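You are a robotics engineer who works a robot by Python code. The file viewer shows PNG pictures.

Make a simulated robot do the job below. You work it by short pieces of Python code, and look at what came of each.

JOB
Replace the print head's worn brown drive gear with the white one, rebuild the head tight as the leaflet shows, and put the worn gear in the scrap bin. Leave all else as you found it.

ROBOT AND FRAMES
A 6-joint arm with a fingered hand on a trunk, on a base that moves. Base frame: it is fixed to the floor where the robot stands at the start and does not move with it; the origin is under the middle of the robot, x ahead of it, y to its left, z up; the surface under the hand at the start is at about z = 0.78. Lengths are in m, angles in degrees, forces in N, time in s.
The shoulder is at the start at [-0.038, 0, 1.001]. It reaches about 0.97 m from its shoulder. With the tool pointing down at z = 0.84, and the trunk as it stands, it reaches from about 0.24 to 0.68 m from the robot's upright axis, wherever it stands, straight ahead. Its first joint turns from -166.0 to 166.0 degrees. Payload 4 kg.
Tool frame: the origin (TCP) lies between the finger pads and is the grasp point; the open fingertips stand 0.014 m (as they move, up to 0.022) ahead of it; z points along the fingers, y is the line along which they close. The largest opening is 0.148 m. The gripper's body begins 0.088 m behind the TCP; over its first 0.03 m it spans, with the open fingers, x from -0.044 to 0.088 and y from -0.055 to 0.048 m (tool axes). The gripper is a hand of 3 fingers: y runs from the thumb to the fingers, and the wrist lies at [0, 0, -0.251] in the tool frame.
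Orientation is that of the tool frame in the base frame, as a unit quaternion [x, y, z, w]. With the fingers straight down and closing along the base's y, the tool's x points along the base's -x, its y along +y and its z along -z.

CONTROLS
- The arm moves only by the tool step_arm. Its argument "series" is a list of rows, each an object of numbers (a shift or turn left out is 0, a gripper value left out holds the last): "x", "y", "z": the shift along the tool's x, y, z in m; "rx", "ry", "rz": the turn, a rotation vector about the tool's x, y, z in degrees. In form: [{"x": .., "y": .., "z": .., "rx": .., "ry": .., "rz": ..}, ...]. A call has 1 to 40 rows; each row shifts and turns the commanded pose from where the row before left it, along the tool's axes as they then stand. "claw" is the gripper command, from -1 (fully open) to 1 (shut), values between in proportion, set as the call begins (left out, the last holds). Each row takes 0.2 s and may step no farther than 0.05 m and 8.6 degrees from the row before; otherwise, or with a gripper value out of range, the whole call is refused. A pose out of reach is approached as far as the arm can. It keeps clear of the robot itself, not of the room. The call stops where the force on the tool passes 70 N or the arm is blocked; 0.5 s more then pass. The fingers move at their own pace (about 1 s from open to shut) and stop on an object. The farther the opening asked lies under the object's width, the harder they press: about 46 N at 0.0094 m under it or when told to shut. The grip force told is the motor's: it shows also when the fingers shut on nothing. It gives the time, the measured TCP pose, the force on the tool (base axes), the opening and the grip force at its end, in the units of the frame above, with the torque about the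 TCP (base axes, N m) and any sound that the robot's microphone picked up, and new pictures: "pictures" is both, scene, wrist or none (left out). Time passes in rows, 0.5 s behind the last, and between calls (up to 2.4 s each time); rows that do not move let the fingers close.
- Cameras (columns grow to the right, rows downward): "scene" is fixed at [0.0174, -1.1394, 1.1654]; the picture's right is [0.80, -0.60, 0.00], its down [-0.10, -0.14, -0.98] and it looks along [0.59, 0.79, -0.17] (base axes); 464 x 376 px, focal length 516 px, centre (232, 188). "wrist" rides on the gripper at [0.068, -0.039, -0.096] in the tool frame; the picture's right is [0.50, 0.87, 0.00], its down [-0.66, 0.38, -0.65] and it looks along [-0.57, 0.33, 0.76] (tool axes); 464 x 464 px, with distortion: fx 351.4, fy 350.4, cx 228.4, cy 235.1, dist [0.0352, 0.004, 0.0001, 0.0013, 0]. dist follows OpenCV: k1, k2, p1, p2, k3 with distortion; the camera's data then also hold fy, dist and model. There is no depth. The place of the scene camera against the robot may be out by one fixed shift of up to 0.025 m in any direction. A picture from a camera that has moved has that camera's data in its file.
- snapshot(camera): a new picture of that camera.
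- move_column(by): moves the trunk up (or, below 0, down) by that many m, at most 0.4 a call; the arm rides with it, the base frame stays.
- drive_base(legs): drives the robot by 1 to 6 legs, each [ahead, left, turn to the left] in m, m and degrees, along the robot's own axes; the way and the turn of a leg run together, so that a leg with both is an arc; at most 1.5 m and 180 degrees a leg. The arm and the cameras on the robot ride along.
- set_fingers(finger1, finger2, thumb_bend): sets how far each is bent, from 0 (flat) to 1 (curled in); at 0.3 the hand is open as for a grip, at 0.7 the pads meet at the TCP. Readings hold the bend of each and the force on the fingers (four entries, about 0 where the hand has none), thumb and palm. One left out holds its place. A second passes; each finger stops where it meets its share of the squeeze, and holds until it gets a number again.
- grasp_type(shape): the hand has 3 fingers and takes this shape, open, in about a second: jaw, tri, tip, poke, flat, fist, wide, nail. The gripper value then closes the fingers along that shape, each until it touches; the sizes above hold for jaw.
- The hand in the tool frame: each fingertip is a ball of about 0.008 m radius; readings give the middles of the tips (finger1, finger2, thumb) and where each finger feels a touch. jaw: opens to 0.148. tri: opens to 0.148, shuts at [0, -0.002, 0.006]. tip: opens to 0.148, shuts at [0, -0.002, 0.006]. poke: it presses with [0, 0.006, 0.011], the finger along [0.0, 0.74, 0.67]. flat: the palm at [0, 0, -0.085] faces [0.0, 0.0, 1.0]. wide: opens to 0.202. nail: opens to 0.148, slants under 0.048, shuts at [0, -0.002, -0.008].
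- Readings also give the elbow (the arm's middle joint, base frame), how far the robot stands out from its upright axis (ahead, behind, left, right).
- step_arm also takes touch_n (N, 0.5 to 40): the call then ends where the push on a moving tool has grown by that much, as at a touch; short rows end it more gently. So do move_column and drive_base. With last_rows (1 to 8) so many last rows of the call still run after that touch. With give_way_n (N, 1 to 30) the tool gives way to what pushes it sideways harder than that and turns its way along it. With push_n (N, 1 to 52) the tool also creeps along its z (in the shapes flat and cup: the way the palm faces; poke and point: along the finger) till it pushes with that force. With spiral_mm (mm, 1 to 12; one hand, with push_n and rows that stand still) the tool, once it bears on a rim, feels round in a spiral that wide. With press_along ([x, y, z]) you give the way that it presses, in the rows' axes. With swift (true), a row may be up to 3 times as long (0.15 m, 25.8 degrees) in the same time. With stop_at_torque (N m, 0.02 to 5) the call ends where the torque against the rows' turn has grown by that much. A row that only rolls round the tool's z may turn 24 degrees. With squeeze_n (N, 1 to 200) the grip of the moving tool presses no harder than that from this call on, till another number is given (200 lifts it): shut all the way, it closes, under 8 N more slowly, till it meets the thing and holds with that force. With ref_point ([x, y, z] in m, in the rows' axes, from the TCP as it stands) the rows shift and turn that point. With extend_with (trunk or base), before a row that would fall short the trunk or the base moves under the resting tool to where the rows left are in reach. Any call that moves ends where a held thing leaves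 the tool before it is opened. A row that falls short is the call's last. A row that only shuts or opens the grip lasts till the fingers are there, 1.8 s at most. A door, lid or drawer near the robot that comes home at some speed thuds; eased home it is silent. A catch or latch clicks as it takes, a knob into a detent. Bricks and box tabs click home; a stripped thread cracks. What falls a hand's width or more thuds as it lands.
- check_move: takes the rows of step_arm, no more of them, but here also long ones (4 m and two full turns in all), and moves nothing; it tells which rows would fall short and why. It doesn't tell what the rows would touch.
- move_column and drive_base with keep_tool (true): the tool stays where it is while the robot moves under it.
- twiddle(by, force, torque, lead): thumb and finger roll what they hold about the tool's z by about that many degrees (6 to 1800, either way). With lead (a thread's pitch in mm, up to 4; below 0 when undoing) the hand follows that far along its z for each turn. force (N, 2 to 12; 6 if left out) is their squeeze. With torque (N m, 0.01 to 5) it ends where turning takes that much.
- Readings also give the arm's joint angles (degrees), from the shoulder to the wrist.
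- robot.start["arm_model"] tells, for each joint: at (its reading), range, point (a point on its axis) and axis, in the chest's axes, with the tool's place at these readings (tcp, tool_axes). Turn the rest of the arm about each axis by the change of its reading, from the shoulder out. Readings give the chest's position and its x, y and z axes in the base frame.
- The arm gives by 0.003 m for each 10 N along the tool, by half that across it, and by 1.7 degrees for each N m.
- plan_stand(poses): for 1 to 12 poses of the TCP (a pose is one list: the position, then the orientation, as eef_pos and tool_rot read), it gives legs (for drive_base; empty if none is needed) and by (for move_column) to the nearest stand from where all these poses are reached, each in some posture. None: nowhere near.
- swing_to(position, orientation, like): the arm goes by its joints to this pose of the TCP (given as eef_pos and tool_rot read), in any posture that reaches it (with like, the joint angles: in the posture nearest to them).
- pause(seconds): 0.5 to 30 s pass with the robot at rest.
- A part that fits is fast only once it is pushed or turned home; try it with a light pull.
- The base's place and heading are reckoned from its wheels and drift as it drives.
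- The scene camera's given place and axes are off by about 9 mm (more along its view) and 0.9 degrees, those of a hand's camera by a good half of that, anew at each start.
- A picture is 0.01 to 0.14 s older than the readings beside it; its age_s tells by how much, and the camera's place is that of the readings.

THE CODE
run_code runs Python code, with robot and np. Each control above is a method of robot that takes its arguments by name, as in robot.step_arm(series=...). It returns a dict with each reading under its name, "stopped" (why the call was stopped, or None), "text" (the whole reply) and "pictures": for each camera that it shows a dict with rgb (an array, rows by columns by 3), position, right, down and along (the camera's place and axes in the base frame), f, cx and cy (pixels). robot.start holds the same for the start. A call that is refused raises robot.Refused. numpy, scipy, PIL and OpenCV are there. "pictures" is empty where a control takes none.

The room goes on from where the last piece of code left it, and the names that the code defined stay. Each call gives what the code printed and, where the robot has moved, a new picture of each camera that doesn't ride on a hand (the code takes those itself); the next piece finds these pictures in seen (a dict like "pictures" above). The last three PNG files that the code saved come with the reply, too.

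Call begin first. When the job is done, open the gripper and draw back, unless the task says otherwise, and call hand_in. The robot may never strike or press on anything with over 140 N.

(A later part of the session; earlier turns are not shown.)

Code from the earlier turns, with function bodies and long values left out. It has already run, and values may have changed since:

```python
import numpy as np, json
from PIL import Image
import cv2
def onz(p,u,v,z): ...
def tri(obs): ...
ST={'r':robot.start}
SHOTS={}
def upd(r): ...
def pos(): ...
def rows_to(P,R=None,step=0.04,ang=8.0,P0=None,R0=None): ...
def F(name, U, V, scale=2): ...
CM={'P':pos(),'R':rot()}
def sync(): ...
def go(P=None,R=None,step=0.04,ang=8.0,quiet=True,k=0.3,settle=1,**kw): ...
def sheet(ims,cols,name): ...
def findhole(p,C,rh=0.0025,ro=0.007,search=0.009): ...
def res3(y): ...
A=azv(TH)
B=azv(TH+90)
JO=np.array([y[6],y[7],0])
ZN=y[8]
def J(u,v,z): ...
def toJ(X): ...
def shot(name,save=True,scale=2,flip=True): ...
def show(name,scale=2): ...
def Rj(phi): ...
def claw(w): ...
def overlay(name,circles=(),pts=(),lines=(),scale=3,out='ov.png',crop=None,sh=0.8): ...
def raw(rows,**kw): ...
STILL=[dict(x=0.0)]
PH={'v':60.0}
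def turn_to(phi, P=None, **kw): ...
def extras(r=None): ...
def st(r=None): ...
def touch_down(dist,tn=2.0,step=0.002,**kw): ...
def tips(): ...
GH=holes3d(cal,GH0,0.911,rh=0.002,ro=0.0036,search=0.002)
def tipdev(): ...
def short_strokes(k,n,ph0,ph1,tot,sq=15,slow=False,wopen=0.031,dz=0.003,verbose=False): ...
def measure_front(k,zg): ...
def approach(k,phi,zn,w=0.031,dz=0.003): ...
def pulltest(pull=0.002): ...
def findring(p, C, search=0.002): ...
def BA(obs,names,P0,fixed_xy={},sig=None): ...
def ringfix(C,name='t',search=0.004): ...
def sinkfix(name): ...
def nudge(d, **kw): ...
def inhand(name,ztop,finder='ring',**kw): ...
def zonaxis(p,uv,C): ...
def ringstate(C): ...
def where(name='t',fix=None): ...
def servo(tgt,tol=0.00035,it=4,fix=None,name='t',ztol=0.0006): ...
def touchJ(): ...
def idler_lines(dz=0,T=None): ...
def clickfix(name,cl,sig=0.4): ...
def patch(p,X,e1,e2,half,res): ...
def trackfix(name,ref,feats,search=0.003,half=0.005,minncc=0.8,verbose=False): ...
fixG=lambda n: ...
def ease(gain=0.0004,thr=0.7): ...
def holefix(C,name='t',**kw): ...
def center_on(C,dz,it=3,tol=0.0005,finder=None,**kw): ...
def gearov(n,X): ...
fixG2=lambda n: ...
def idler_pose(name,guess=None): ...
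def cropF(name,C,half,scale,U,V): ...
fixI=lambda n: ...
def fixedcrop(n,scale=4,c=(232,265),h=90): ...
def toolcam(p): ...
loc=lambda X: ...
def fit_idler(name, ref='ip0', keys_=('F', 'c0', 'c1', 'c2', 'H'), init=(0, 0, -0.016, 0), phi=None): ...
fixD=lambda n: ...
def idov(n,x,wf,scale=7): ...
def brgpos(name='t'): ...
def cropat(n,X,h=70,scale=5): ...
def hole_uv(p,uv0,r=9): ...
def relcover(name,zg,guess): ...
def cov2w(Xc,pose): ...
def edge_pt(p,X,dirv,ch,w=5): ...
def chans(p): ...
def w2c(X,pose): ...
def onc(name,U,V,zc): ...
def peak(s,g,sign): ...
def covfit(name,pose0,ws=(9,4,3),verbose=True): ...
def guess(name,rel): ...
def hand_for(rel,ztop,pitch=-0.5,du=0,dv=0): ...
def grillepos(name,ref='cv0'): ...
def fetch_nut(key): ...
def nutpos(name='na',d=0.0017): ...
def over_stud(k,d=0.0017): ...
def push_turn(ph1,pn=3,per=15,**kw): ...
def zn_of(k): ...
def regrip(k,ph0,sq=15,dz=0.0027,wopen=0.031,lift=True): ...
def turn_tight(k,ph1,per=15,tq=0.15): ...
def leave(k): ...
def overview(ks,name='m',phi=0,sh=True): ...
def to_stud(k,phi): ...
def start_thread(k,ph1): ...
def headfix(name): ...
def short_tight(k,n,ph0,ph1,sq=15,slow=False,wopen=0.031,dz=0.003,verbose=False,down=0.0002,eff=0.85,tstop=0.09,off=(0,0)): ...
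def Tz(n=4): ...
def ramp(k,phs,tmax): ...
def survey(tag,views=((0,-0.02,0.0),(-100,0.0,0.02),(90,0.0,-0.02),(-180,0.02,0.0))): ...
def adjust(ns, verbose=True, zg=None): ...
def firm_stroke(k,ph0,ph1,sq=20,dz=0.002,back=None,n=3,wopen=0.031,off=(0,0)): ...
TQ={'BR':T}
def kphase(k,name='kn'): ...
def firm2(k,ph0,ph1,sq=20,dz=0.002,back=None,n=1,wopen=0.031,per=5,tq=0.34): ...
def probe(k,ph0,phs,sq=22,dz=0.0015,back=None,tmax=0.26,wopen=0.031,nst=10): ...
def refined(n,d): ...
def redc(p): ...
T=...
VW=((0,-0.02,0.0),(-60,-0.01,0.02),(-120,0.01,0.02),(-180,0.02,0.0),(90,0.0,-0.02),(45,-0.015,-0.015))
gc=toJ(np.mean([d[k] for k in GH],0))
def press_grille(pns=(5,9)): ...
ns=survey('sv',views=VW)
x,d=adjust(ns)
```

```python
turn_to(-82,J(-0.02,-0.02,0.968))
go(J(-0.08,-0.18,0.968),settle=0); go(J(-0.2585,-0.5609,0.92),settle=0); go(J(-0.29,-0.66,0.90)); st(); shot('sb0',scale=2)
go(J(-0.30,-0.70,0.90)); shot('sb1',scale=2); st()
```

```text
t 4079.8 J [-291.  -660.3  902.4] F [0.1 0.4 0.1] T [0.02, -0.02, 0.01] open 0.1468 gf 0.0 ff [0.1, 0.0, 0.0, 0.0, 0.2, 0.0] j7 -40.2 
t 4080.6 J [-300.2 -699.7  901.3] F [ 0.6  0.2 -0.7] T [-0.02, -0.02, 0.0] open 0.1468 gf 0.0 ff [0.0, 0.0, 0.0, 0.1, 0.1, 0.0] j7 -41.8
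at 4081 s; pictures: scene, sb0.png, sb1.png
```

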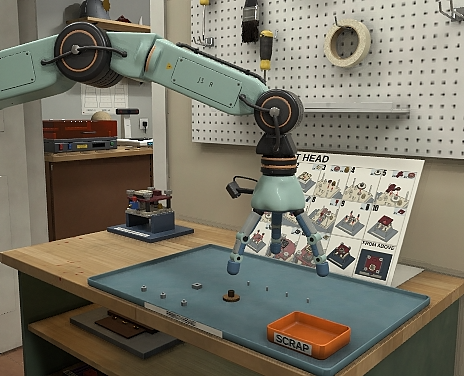

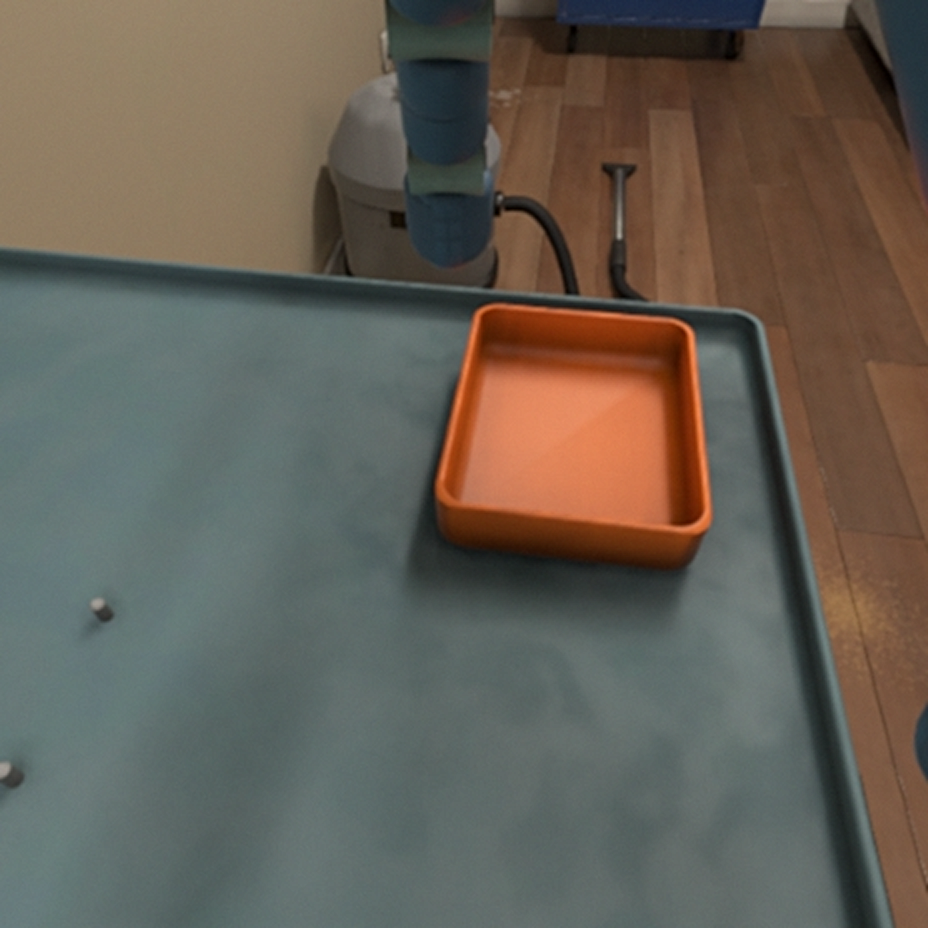

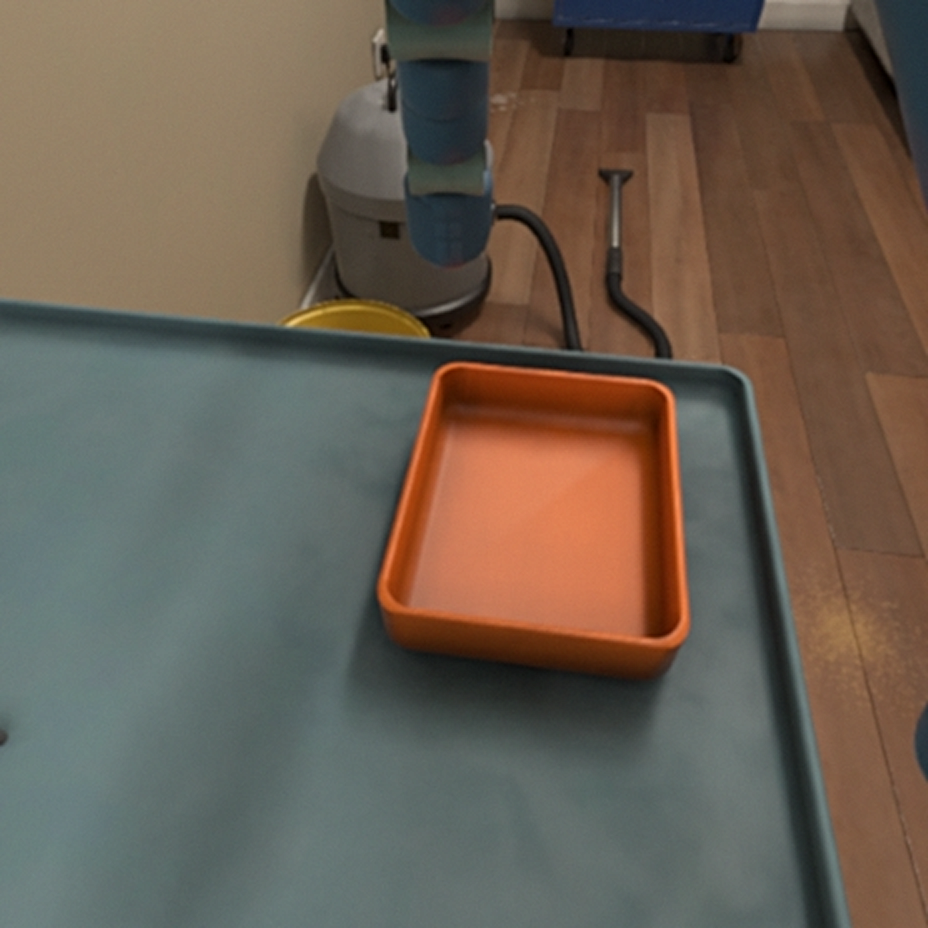

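```python
c0=[(438,497),(710,530),(692,320),(477,305)]; c1=[(379,603),(689,641),(672,382),(438,364)]
Cs=[]
for a,b in zip(c0,c1):
    X,e=tri([F('sb0',*a),F('sb1',*b)]); Cs.append(X); print((toJ(X)*1000).round(0),e,(toJ(onz(*F('sb1',*b),0.813))*1000).round(0))
BC=np.mean([toJ(onz(*F('sb1',*b),0.813)) for b in c1],0); print(BC)
for dv in (0,0.015):
  for ph in (-82,-90):
    rows=rows_to(J(BC[0],BC[1]+dv,0.86),Rj(ph),0.5,90,CM['P'],CM['R'])+rows_to(J(BC[0],BC[1]+dv,0.805),Rj(ph),0.02,90,J(BC[0],BC[1]+dv,0.86),Rj(ph))
    print(dv,ph,robot.check_move(series=rows)['text'][:300])
```

```text
[-276. -722.  816.] [array([-0.2, -0.1]), array([0.2, 0.1])] [-276. -724.  813.]
[-362. -726.  809.] [array([-0.3, -0.1]), array([0.4, 0.1])] [-361. -724.  813.]
[-361. -826.  815.] [array([0.1, 0. ]), array([-0.1, -0. ])] [-361. -828.  813.]
[-275. -825.  814.] [array([-0.3, -0.2]), array([0.3, 0.2])] [-275. -826.  813.]
[-0.3184 -0.7752  0.813 ]
0 -82 would fall short: row 1, 2, 3, 4 (row 1: the arm is stretched; short by 0.045 m and 0.0 degrees; no clear posture reaches the last pose from here; it does with the base 0.0 m ahead and -0.1 to the left; it does with the tool turned by [-25.0, -17.0, 0.0] degrees about the base axes; with extend_with
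0 -90 would fall short: row 1, 2, 3, 4 (row 1: the arm is stretched; short by 0.047 m and 4.0 degrees; no clear posture reaches the last pose from here; it does with the base 0.0 m ahead and -0.1 to the left; it does with the tool turned by [-10.0, -28.0, 0.0] degrees about the base axes; with extend_with
0.015 -82 would fall short: row 1, 2, 3, 4 (row 1: the arm is stretched; short by 0.03 m and 0.0 degrees; no clear posture reaches the last pose from here; it does with the base 0.0 m ahead and -0.1 to the left; it does with the tool turned by [-5.0, -29.0, 0.0] degrees about the base axes; with extend_with t
0.015 -90 would fall short: row 1, 2, 3, 4 (row 1: the arm is stretched; short by 0.03 m and 3.0 degrees; no clear posture reaches the last pose from here; it does with the base 0.0 m ahead and -0.1 to the left; it does with the tool turned by [-10.0, -28.0, 0.0] degrees about the base axes; with extend_with
at 4081 s; pictures: scene
```

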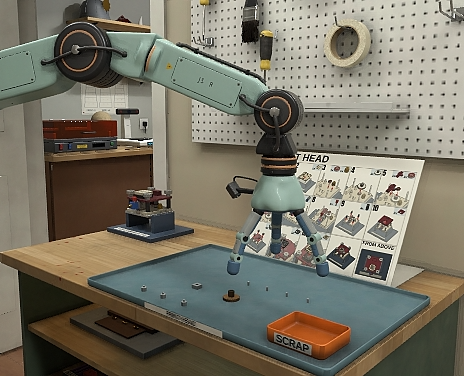

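```python
r=upd(robot.pause(seconds=0.5)); print({k:v for k,v in r.items() if k not in('text','pictures')}); print(A,B,JO)
ps=[list(J(BC[0],BC[1],z))+list(Rj(-90).as_quat()) for z in (0.805,0.88)]+[list(J(-0.2585,-0.561,0.805))+list(Rj(-82).as_quat())]
print(robot.plan_stand(poses=[[float(a) for a in p] for p in ps])['text'])
sheet([cv2.resize(np.ascontiguousarray(SHOTS[n]['rgb'][::-1,::-1]),None,fx=1.3,fy=1.3) for n in ['base0','base1','base2','tr3']],2,'cmp.png')
```

```text
{'stopped': None, 'time': 4081.1, 'eef_pos': [0.6034, -0.5273, 0.9012], 'tool_rot': [0.767, 0.642, 0.001, 0.002], 'ft_force': [0.3, 1.1, 0.2], 'mean force': [-0.14, 0.07, 0.18], 'wrist_torque': [0.03, 0.01, 0.02], 'opening': 0.1468, 'grasp_force': 0.1, 'shape': 'tip', 'bend': [0.3, 0.3, 0.3], 'finger forces': [0.0, 0.0, 0.1, 0.1, 0.0, 0.0], 'fingertips': [[0.0712, 0.041, 0.0059], [-0.0709, 0.0405, 0.0059], [0.0003, -0.082, 0.0057]], 'joint angles': [61.6, 66.1, 0.0, 43.6, 5.8, 67.5, -41.8], 'elbow': [0.3917, -0.2671, 1.2478], 'trunk travel left (down, up)': [-0.297, 0.02], 'robot x, y, heading': [0.168, 0.0126, 11.8], 'stands out': [0.394, 0.26, 0.354, 0.704], 'chest position': [0.1226, -0.0013, 1.1532], 'chest axes': [[0.9742, 0.2009, -0.1032], [-0.202, 0.9794, 0.0], [0.1011, 0.0209, 0.9947]], 'stops so far': 1}
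[0.9795 0.2013 0.    ] [-0.2013  0.9795  0.    ] [0.7568 0.2187 0.    ]
legs: [[-0.075, -0.3, 0.0]]
by: 0.0
at 4081 s; pictures: scene, cmp.png
```

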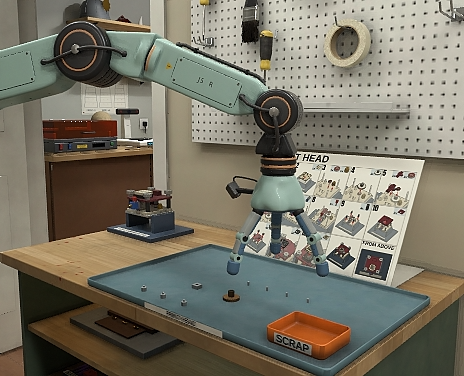

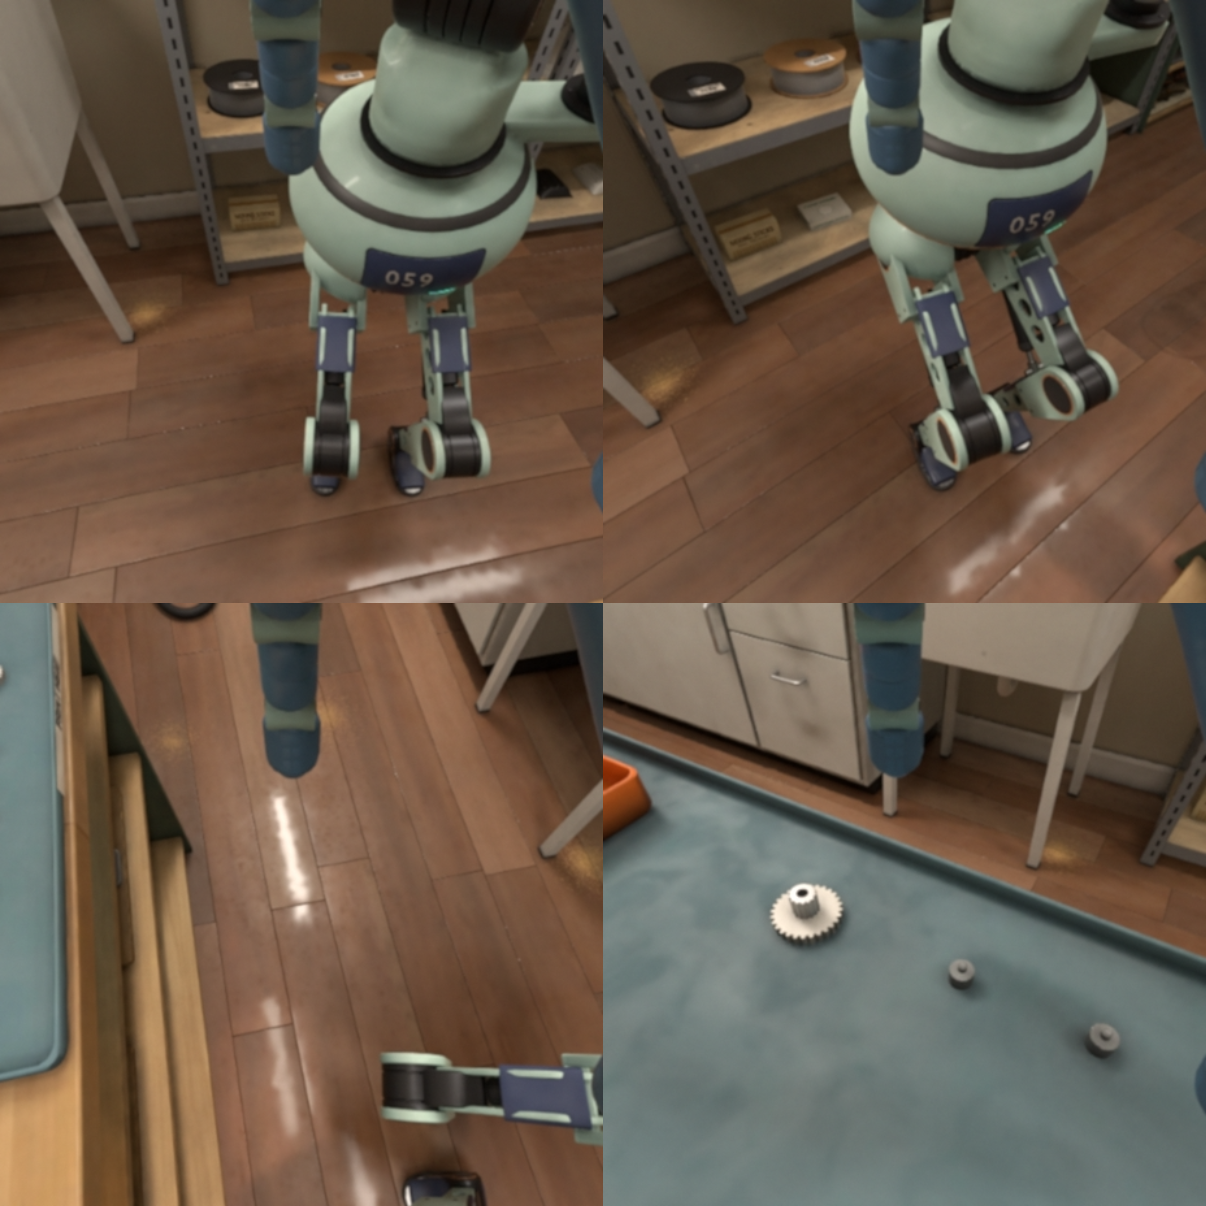

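```python
go(J(-0.24,-0.42,0.94))
r=upd(robot.drive_base(legs=[[-0.03,-0.15,0.0]])); print(r['stopped'],r['robot x, y, heading']); sync(); st()
go(J(-0.2585,-0.5609,0.87),Rj(-82)); PH['v']=-82; st(); shot('wo0',scale=2)
```

```text
None [0.1676, -0.1461, 11.6]
t 4085.6 J [-269.3 -570.9  940.7] F [-0.1  0.4  0.1] T [0.01, 0.02, -0.03] open 0.1468 gf 0.0 ff [0.1, 0.0, 0.1, 0.0, 0.0, 0.1] j7 -22.6 
t 4086.5 J [-258.1 -559.   871. ] F [0.7 0.7 0. ] T [0.01, -0.04, 0.01] open 0.1468 gf 0.1 ff [0.0, 0.0, 0.1, 0.0, 0.0, 0.1] j7 -21.4
at 4086 s; pictures: scene, wo0.png
```

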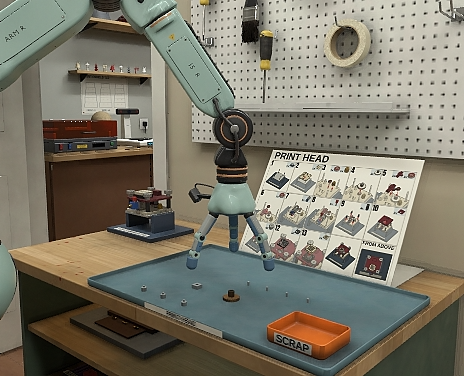

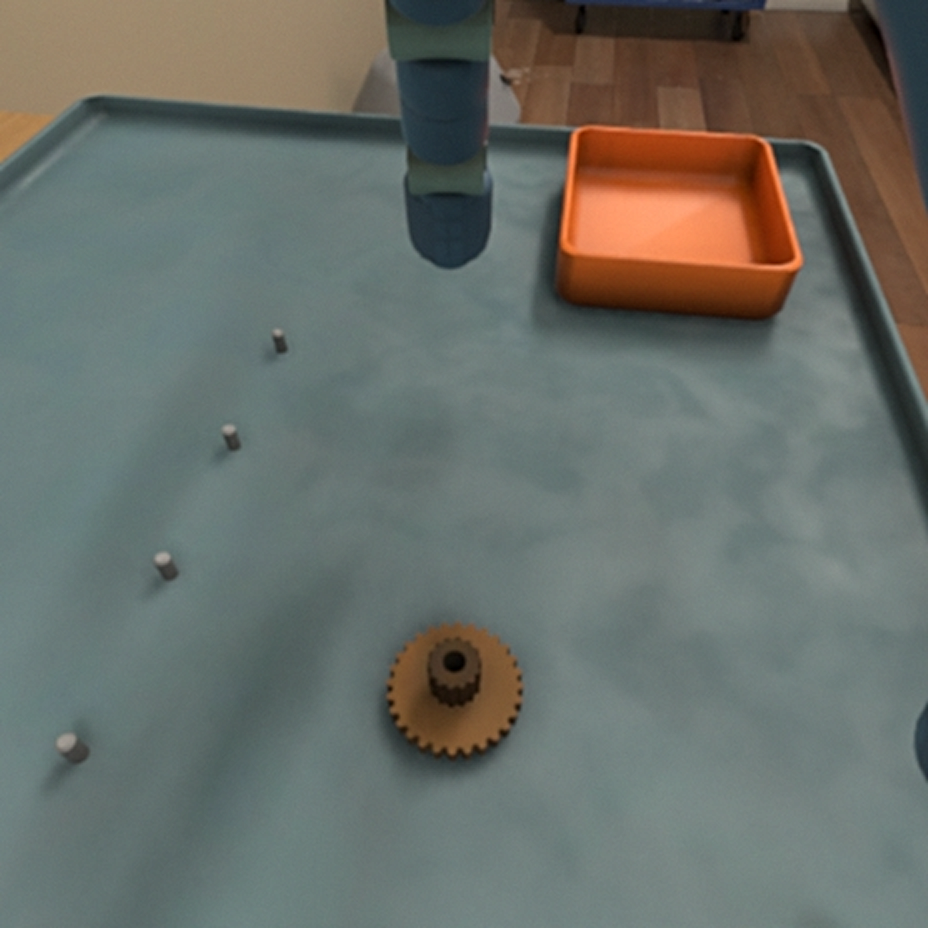

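```python
Cg=onz(*F('wo0',455,661),0.8015); print(toJ(Cg)*1000)
print([(toJ(onz(*F('wo0',*b),0.813))*1000).round(0) for b in [(560,252),(802,267),(768,137),(574,128)]])
u,v,_=toJ(Cg); raw(STILL*5,claw=claw(0.022)); go(J(u,v,0.826),step=0.015)
shot('wo1',scale=2); uv,s_=findhole(SHOTS['wo1'],Cg,rh=0.0025,ro=0.005,search=0.004); print(uv,s_)
if uv is not None: print(toJ(onz(SHOTS['wo1'],*uv,0.8015))*1000)
print(robot.check_move(series=rows_to(J(BC[0],BC[1],0.86),Rj(-90),0.5,90,CM['P'],CM['R'])+[dict(z=0.055)])['text'][:200])
```

```text
[-259.6575 -559.9908  801.5   ]
[array([-274., -719.,  813.]), array([-361., -721.,  813.]), array([-362., -824.,  813.]), array([-275., -823.,  813.])]
[241.0911 185.3598] 0.41485596
[-258.6156 -559.239   801.5   ]
every row is in reach
fingertips at the last pose, as now bent (base frame): [[0.616, -0.593, 0.799], [0.605, -0.623, 0.799], [0.583, -0.599, 0.799]]
at 4091 s; pictures: scene, wo1.png
```

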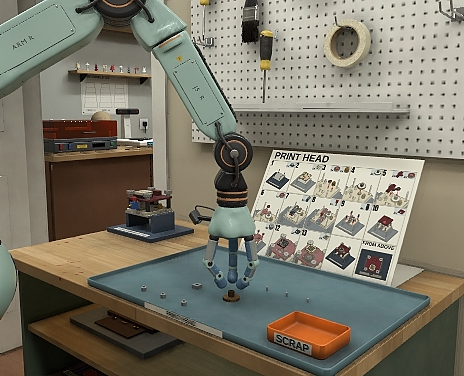

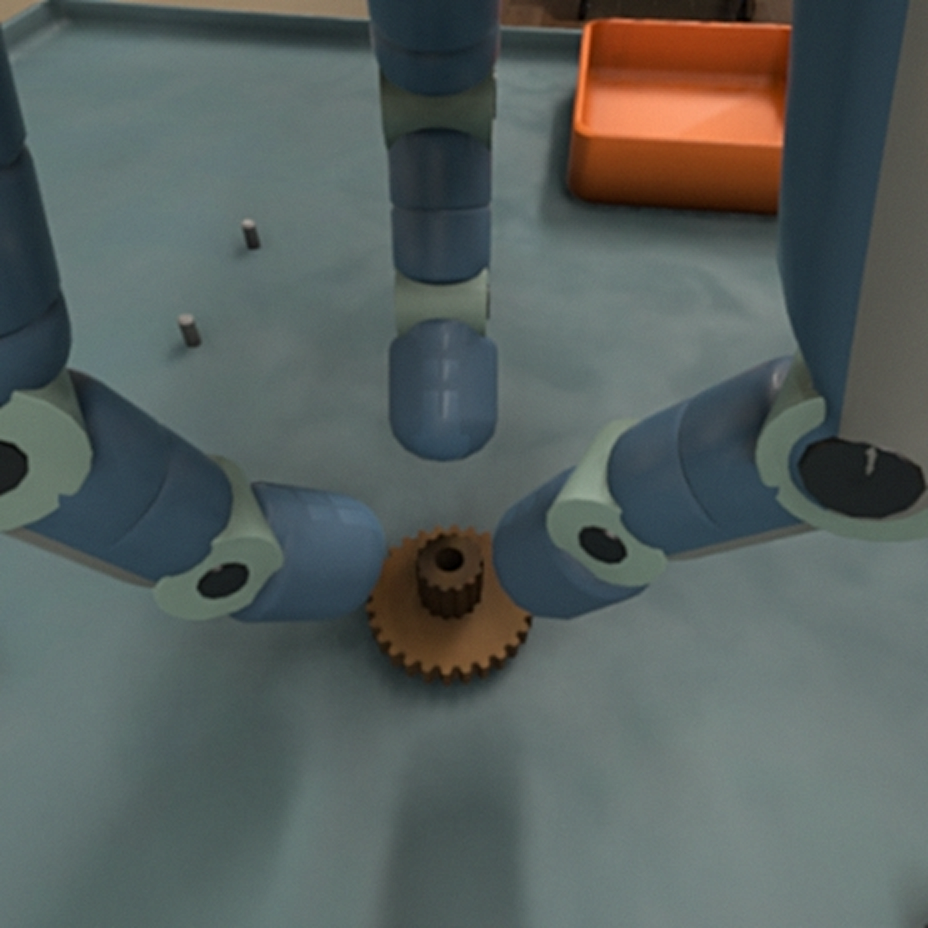

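```python
Cg=onz(SHOTS['wo1'],*uv,0.8015)
center_on(Cg,0.020,rh=0.0025,ro=0.005,search=0.004)
r=touch_down(0.016,tn=3,step=0.002); raw(STILL*2)
e=center_on(Cg,0.004,it=2,rh=0.0025,ro=0.005,search=0.004); st(); tips()
shot('wo2',save=False)
raw(STILL*8,claw=1,squeeze_n=7); st(); tips()
raw([dict(z=-0.003)]*6+STILL*2); st(); tips(); shot('wo3',scale=2)
Image.fromarray(np.hstack([fixedcrop('wo2'),fixedcrop('wo3')])).save('cmp.png')
```

```text
centered [-0.74 -0.15  0.09] 3
touch_down: no touch t 4095.0 J [-258.6 -560.9  805.7] F [ 1.3 -0.3  0.4] T [0.0, 0.01, 0.02] open 0.0225 gf 0.1 ff [0.0, 0.0, 0.1, 0.0, 0.1, 0.0] j7 -22.5 
centered [-0.01  0.18 -0.05] 2
t 4096.9 J [-259.4 -559.7  805.4] F [-0.1  0.1  0.2] T [0.0, -0.03, -0.02] open 0.0225 gf 0.0 ff [0.1, 0.1, 0.0, 0.0, 0.0, 0.0] j7 -22.5 
tips r [19.1 18.5 19.3] ang [ 31. 153. -89.] z [5.7 6.1 6.1] ff [0.1, 0.1, 0.0, 0.0, 0.0, 0.0] bend [0.64, 0.64, 0.64]
t 4099.1 J [-259.5 -559.7  805.3] F [-0.   0.   0.1] T [0.0, 0.03, 0.04] open 0.0093 gf 7.4 ff [5.4, 5.8, 0.0, 0.0, 6.5, 0.2] j7 -22.5 
tips r [13.1 11.9 12.5] ang [ 33. 151. -89.] z [5.5 6.1 5.6] ff [5.4, 5.8, 0.0, 0.0, 6.5, 0.2] bend [0.68, 0.68, 0.67]
t 4100.8 J [-259.9 -559.7  823.2] F [ 0.2 -0.  -0.2] T [0.01, -0.01, 0.03] open 0.0093 gf 7.4 ff [5.2, 6.3, 0.0, 0.0, 6.8, 0.1] j7 -22.4 
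tips r [11.3 12.3 12.5] ang [ 28. 154. -89.] z [4.9 5.4 5.6] ff [5.2, 6.3, 0.0, 0.0, 6.8, 0.1] bend [0.68, 0.68, 0.67]
at 4101 s; pictures: scene, wo3.png, cmp.png
```

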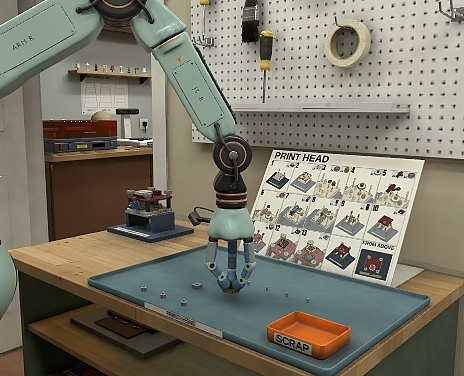

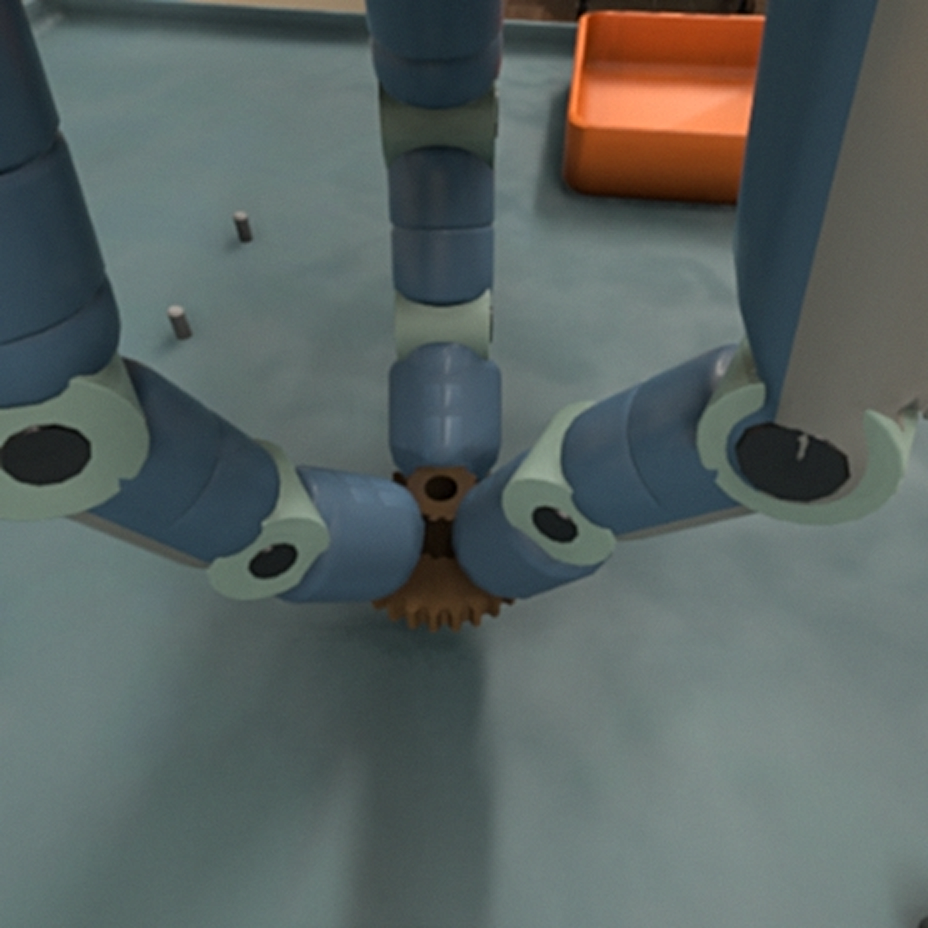

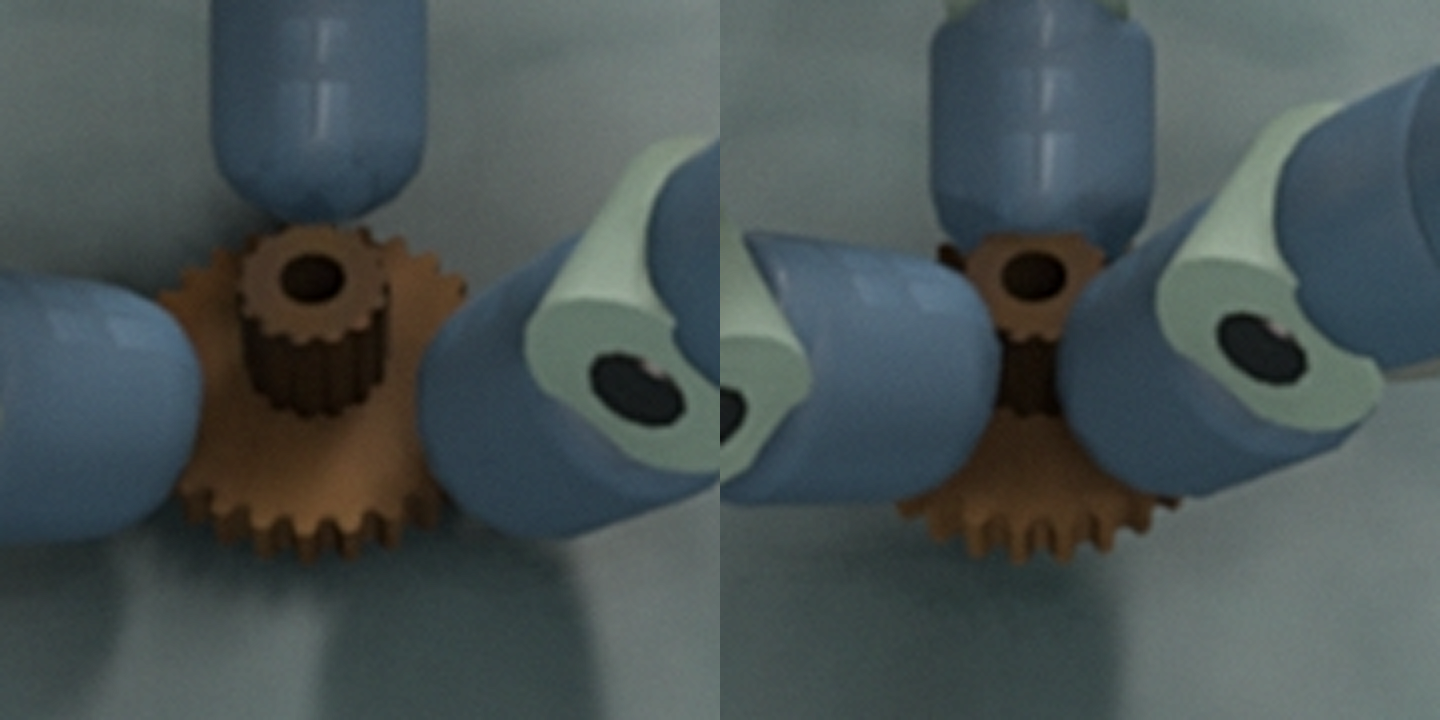

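```python
go(J(-0.259,-0.56,0.875),step=0.015,settle=0); go(J(-0.318,-0.768,0.875),Rj(-90),step=0.025); PH['v']=-90
go(J(-0.318,-0.768,0.845),step=0.012); st(); shot('wo4',scale=2)
overlay('wo4',lines=[[J(-0.275,-0.720,0.813),J(-0.361,-0.721,0.813),J(-0.362,-0.824,0.813),J(-0.275,-0.823,0.813),J(-0.275,-0.720,0.813)]],scale=2,out='wo4.png');
```

```text
t 4105.3 J [-317.2 -767.4  844.4] F [-0.5 -0.1 -1. ] T [-0.03, 0.02, 0.02] open 0.0093 gf 6.8 ff [5.7, 6.2, 0.0, 0.1, 7.2, 0.0] j7 -31.3
at 4105 s; pictures: scene, wo4.png
```

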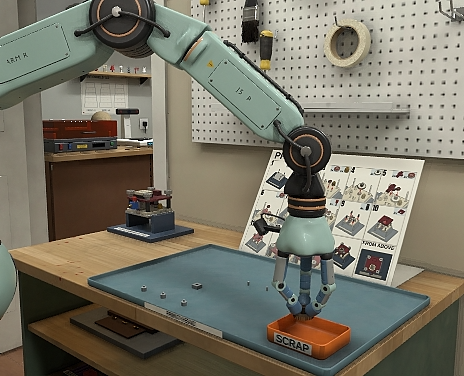

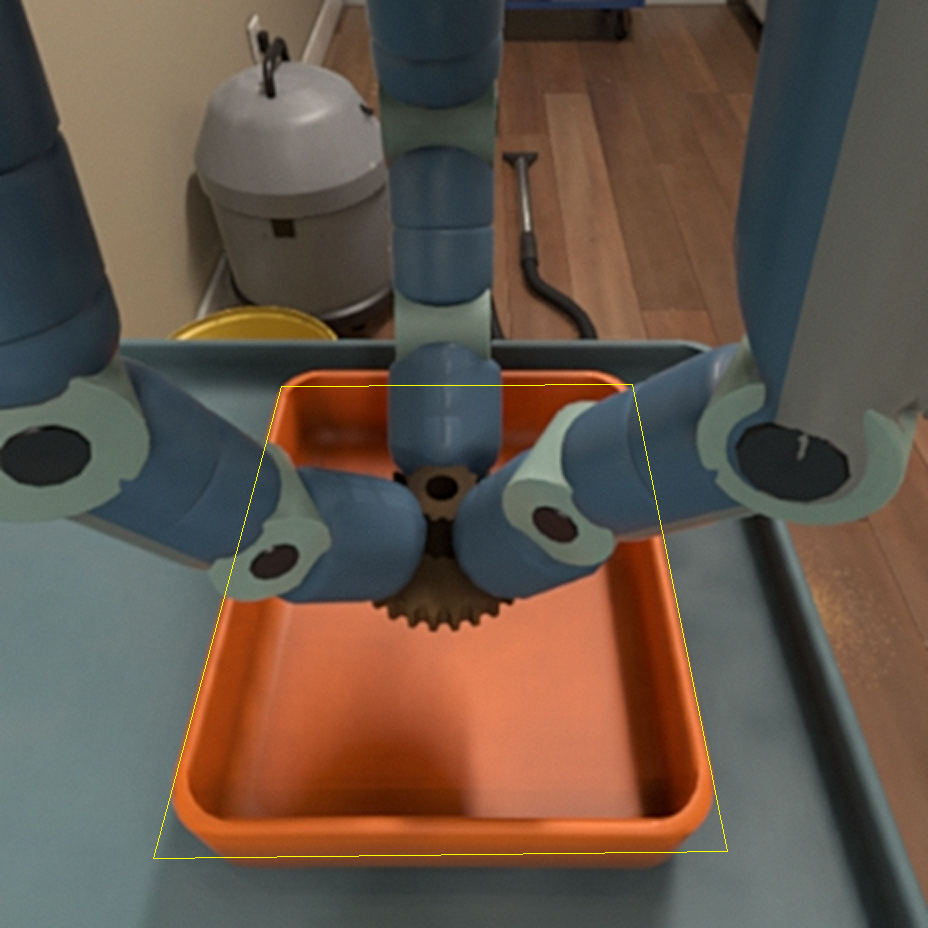

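```python
go(J(-0.3178,-0.772,0.828),step=0.008,touch_n=3); raw(STILL)
r=touch_down(0.026,tn=1.8,step=0.0015); raw(STILL*2); st(); tips(); print(ST['r'].get('touch')); shot('wo5',scale=2)
```

```text
touch_down: stopped in row 16: the force on the tool changed b t 4110.7 J [-318.3 -772.2  809.5] F [-0.8  1.1  0. ] T [-0.04, -0.02, -0.01] open 0.0091 gf 7.2 ff [5.4, 6.7, 0.0, 0.1, 7.2, 0.0] j7 -31.5 
t 4111.1 J [-318.3 -772.2  809.5] F [ 0.1 -0.4  0.9] T [-0.03, 0.01, 0.0] open 0.0091 gf 7.0 ff [5.5, 6.7, 0.1, 0.0, 7.3, 0.0] j7 -31.5 
tips r [12.4 11.7 12.5] ang [ 25. 150. -89.] z [5.7 5.9 5.6] ff [5.5, 6.7, 0.1, 0.0, 7.3, 0.0] bend [0.68, 0.68, 0.67]
[[0.0058, 0.0019, 0.0059], [-0.0058, 0.0021, 0.0077], [0.0001, -0.0059, 0.0066]]
at 4111 s; pictures: scene, wo5.png
```

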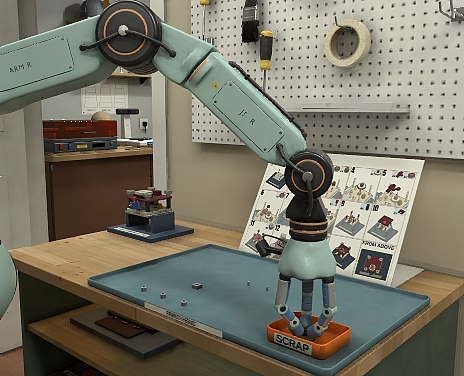

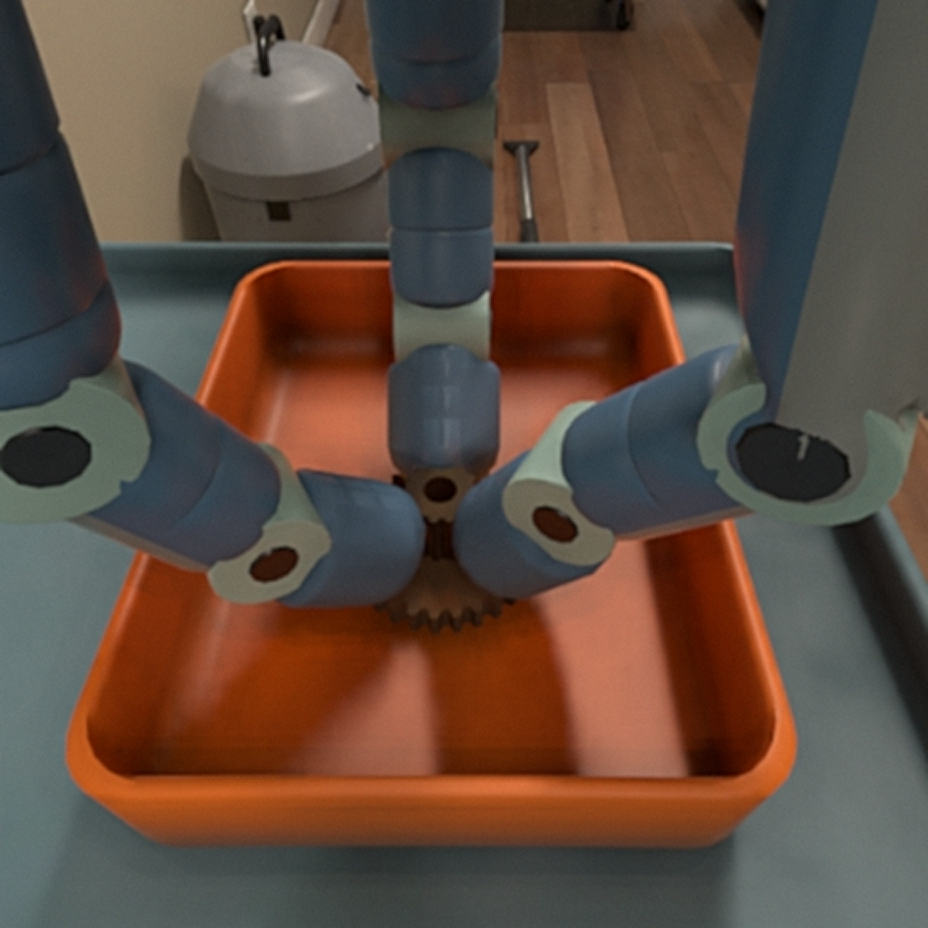

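```python
raw(STILL*4,claw=claw(0.021),squeeze_n=7); st(); tips()
raw([dict(z=-0.004)]*5+[dict(z=-0.012)]*5+STILL); st()
go(J(-0.31,-0.73,0.92)); raw(STILL*4,claw=-1); shot('wo6',scale=2)
```

```text
t 4112.7 J [-318.3 -772.2  809.4] F [-0.   0.1  0.5] T [-0.01, 0.0, 0.01] open 0.0198 gf 0.0 ff [0.0, 0.1, 0.0, 0.0, 0.1, 0.1] j7 -31.5 
tips r [17.5 18.9 18.1] ang [ 27. 150. -88.] z [5.7 6.5 5.8] ff [0.0, 0.1, 0.0, 0.0, 0.1, 0.1] bend [0.65, 0.65, 0.65]
t 4115.1 J [-317.4 -771.2  889. ] F [-0.3 -0.9 -0.9] T [0.01, 0.01, -0.02] open 0.021 gf 0.0 ff [0.1, 0.1, 0.0, 0.0, 0.0, 0.0] j7 -31.2
at 4118 s; pictures: scene, wo6.png
```

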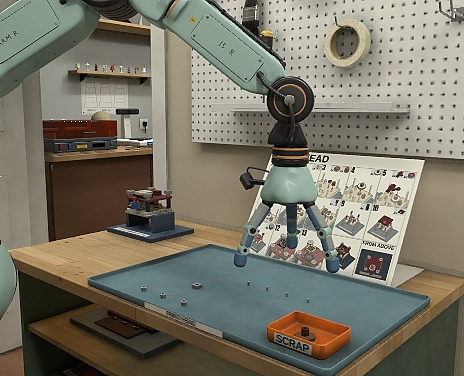

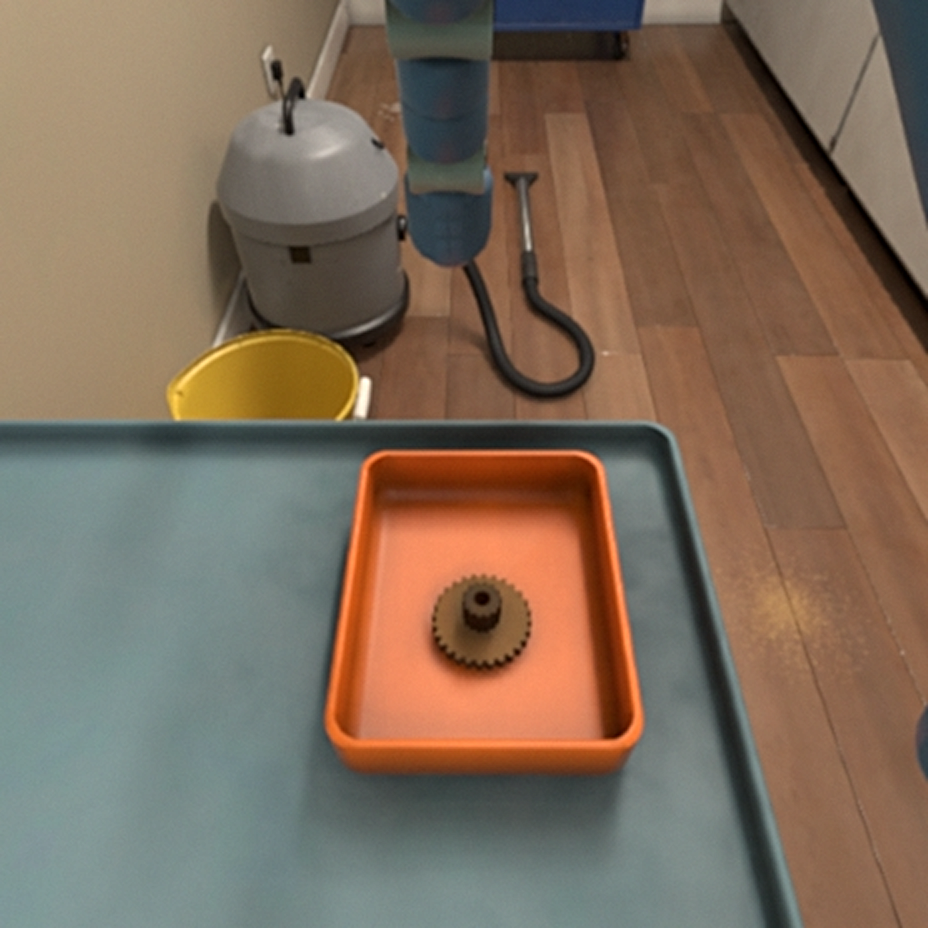

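```python
go(J(-0.26,-0.45,0.98)); turn_to(0,J(-0.20,-0.20,0.98)); go(J(-0.07,-0.01,0.975)); shot('end0',scale=2)
go(J(-0.30,-0.22,1.0)); st()
r=robot.snapshot(camera='scene'); a=robot.start['pictures']['scene']['rgb']; b=r['pictures']['scene']['rgb']
Image.fromarray(cv2.resize(np.hstack([a,b]),None,fx=1.6,fy=1.6,interpolation=cv2.INTER_CUBIC)).save('cmp.png')
```

```text
t 4127.6 J [-298.1 -219.   999.2] F [0.9 0.5 0.4] T [-0.02, -0.01, -0.01] open 0.1476 gf 0.0 ff [0.1, 0.1, 0.0, 0.0, 0.0, 0.0] j7 -56.1
at 4128 s; pictures: scene, end0.png, cmp.png
```

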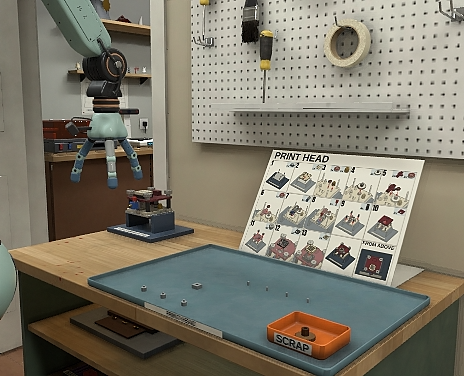

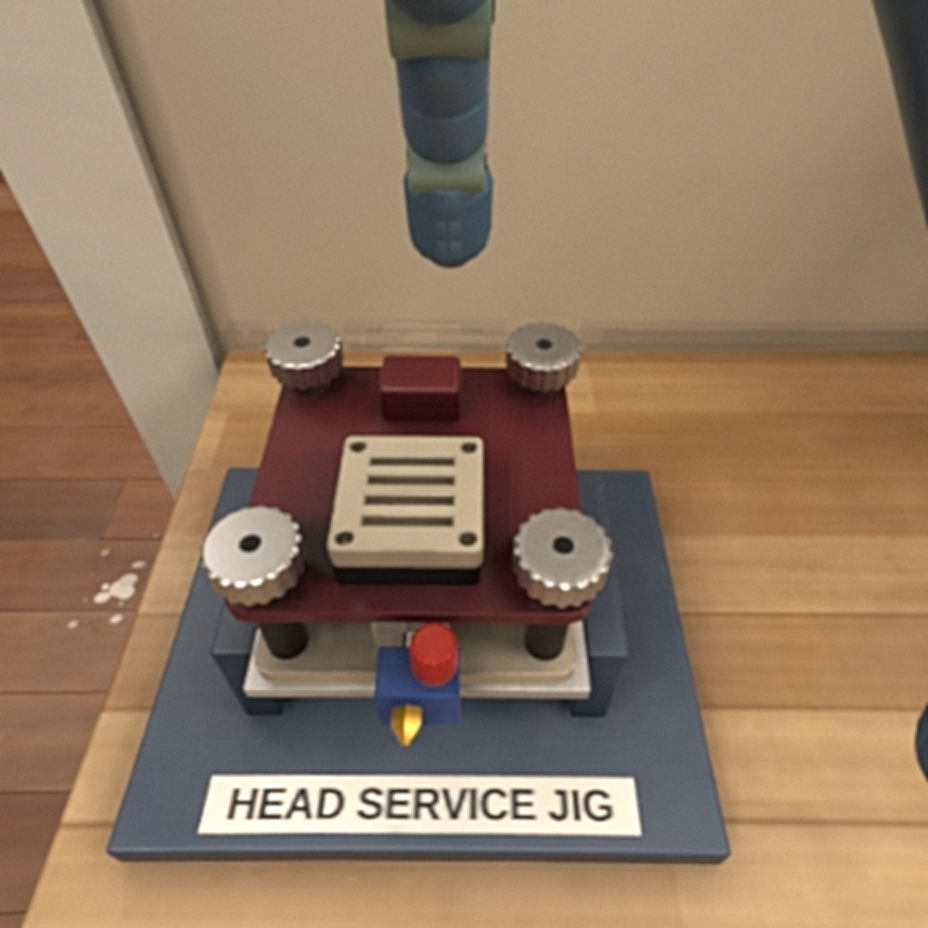

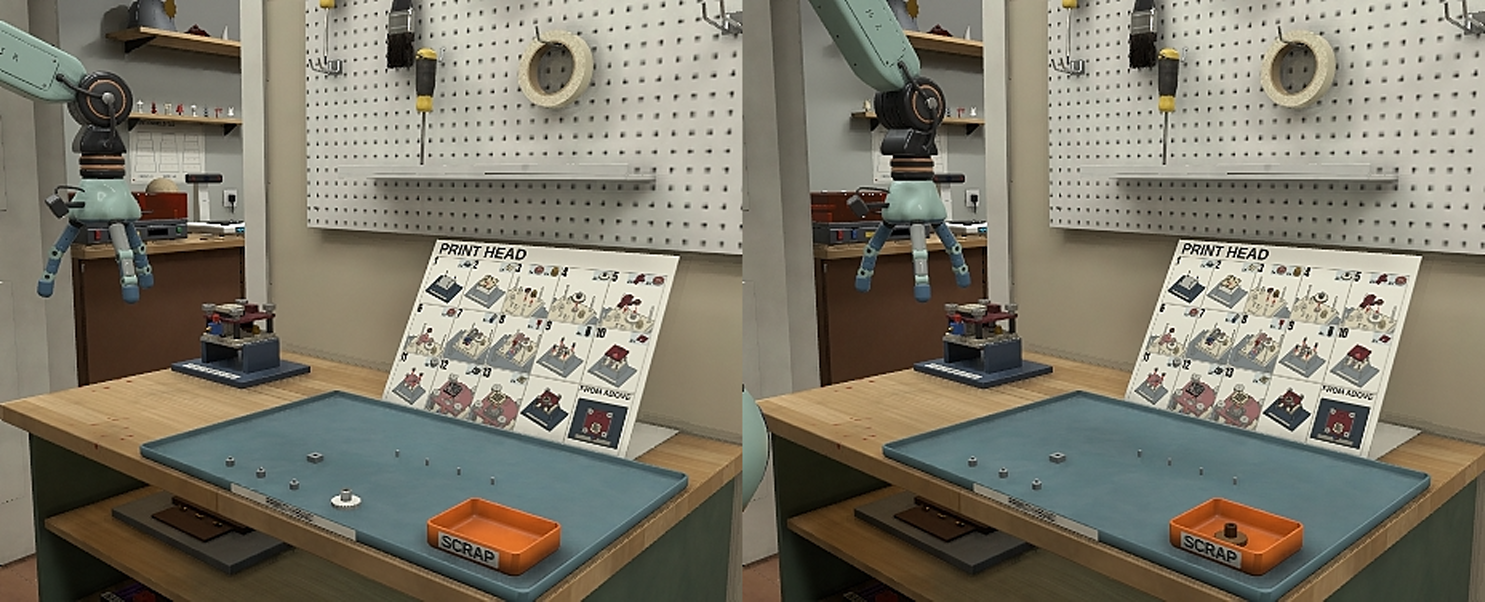

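Request:
hand_in()

```text
Handed in.
```

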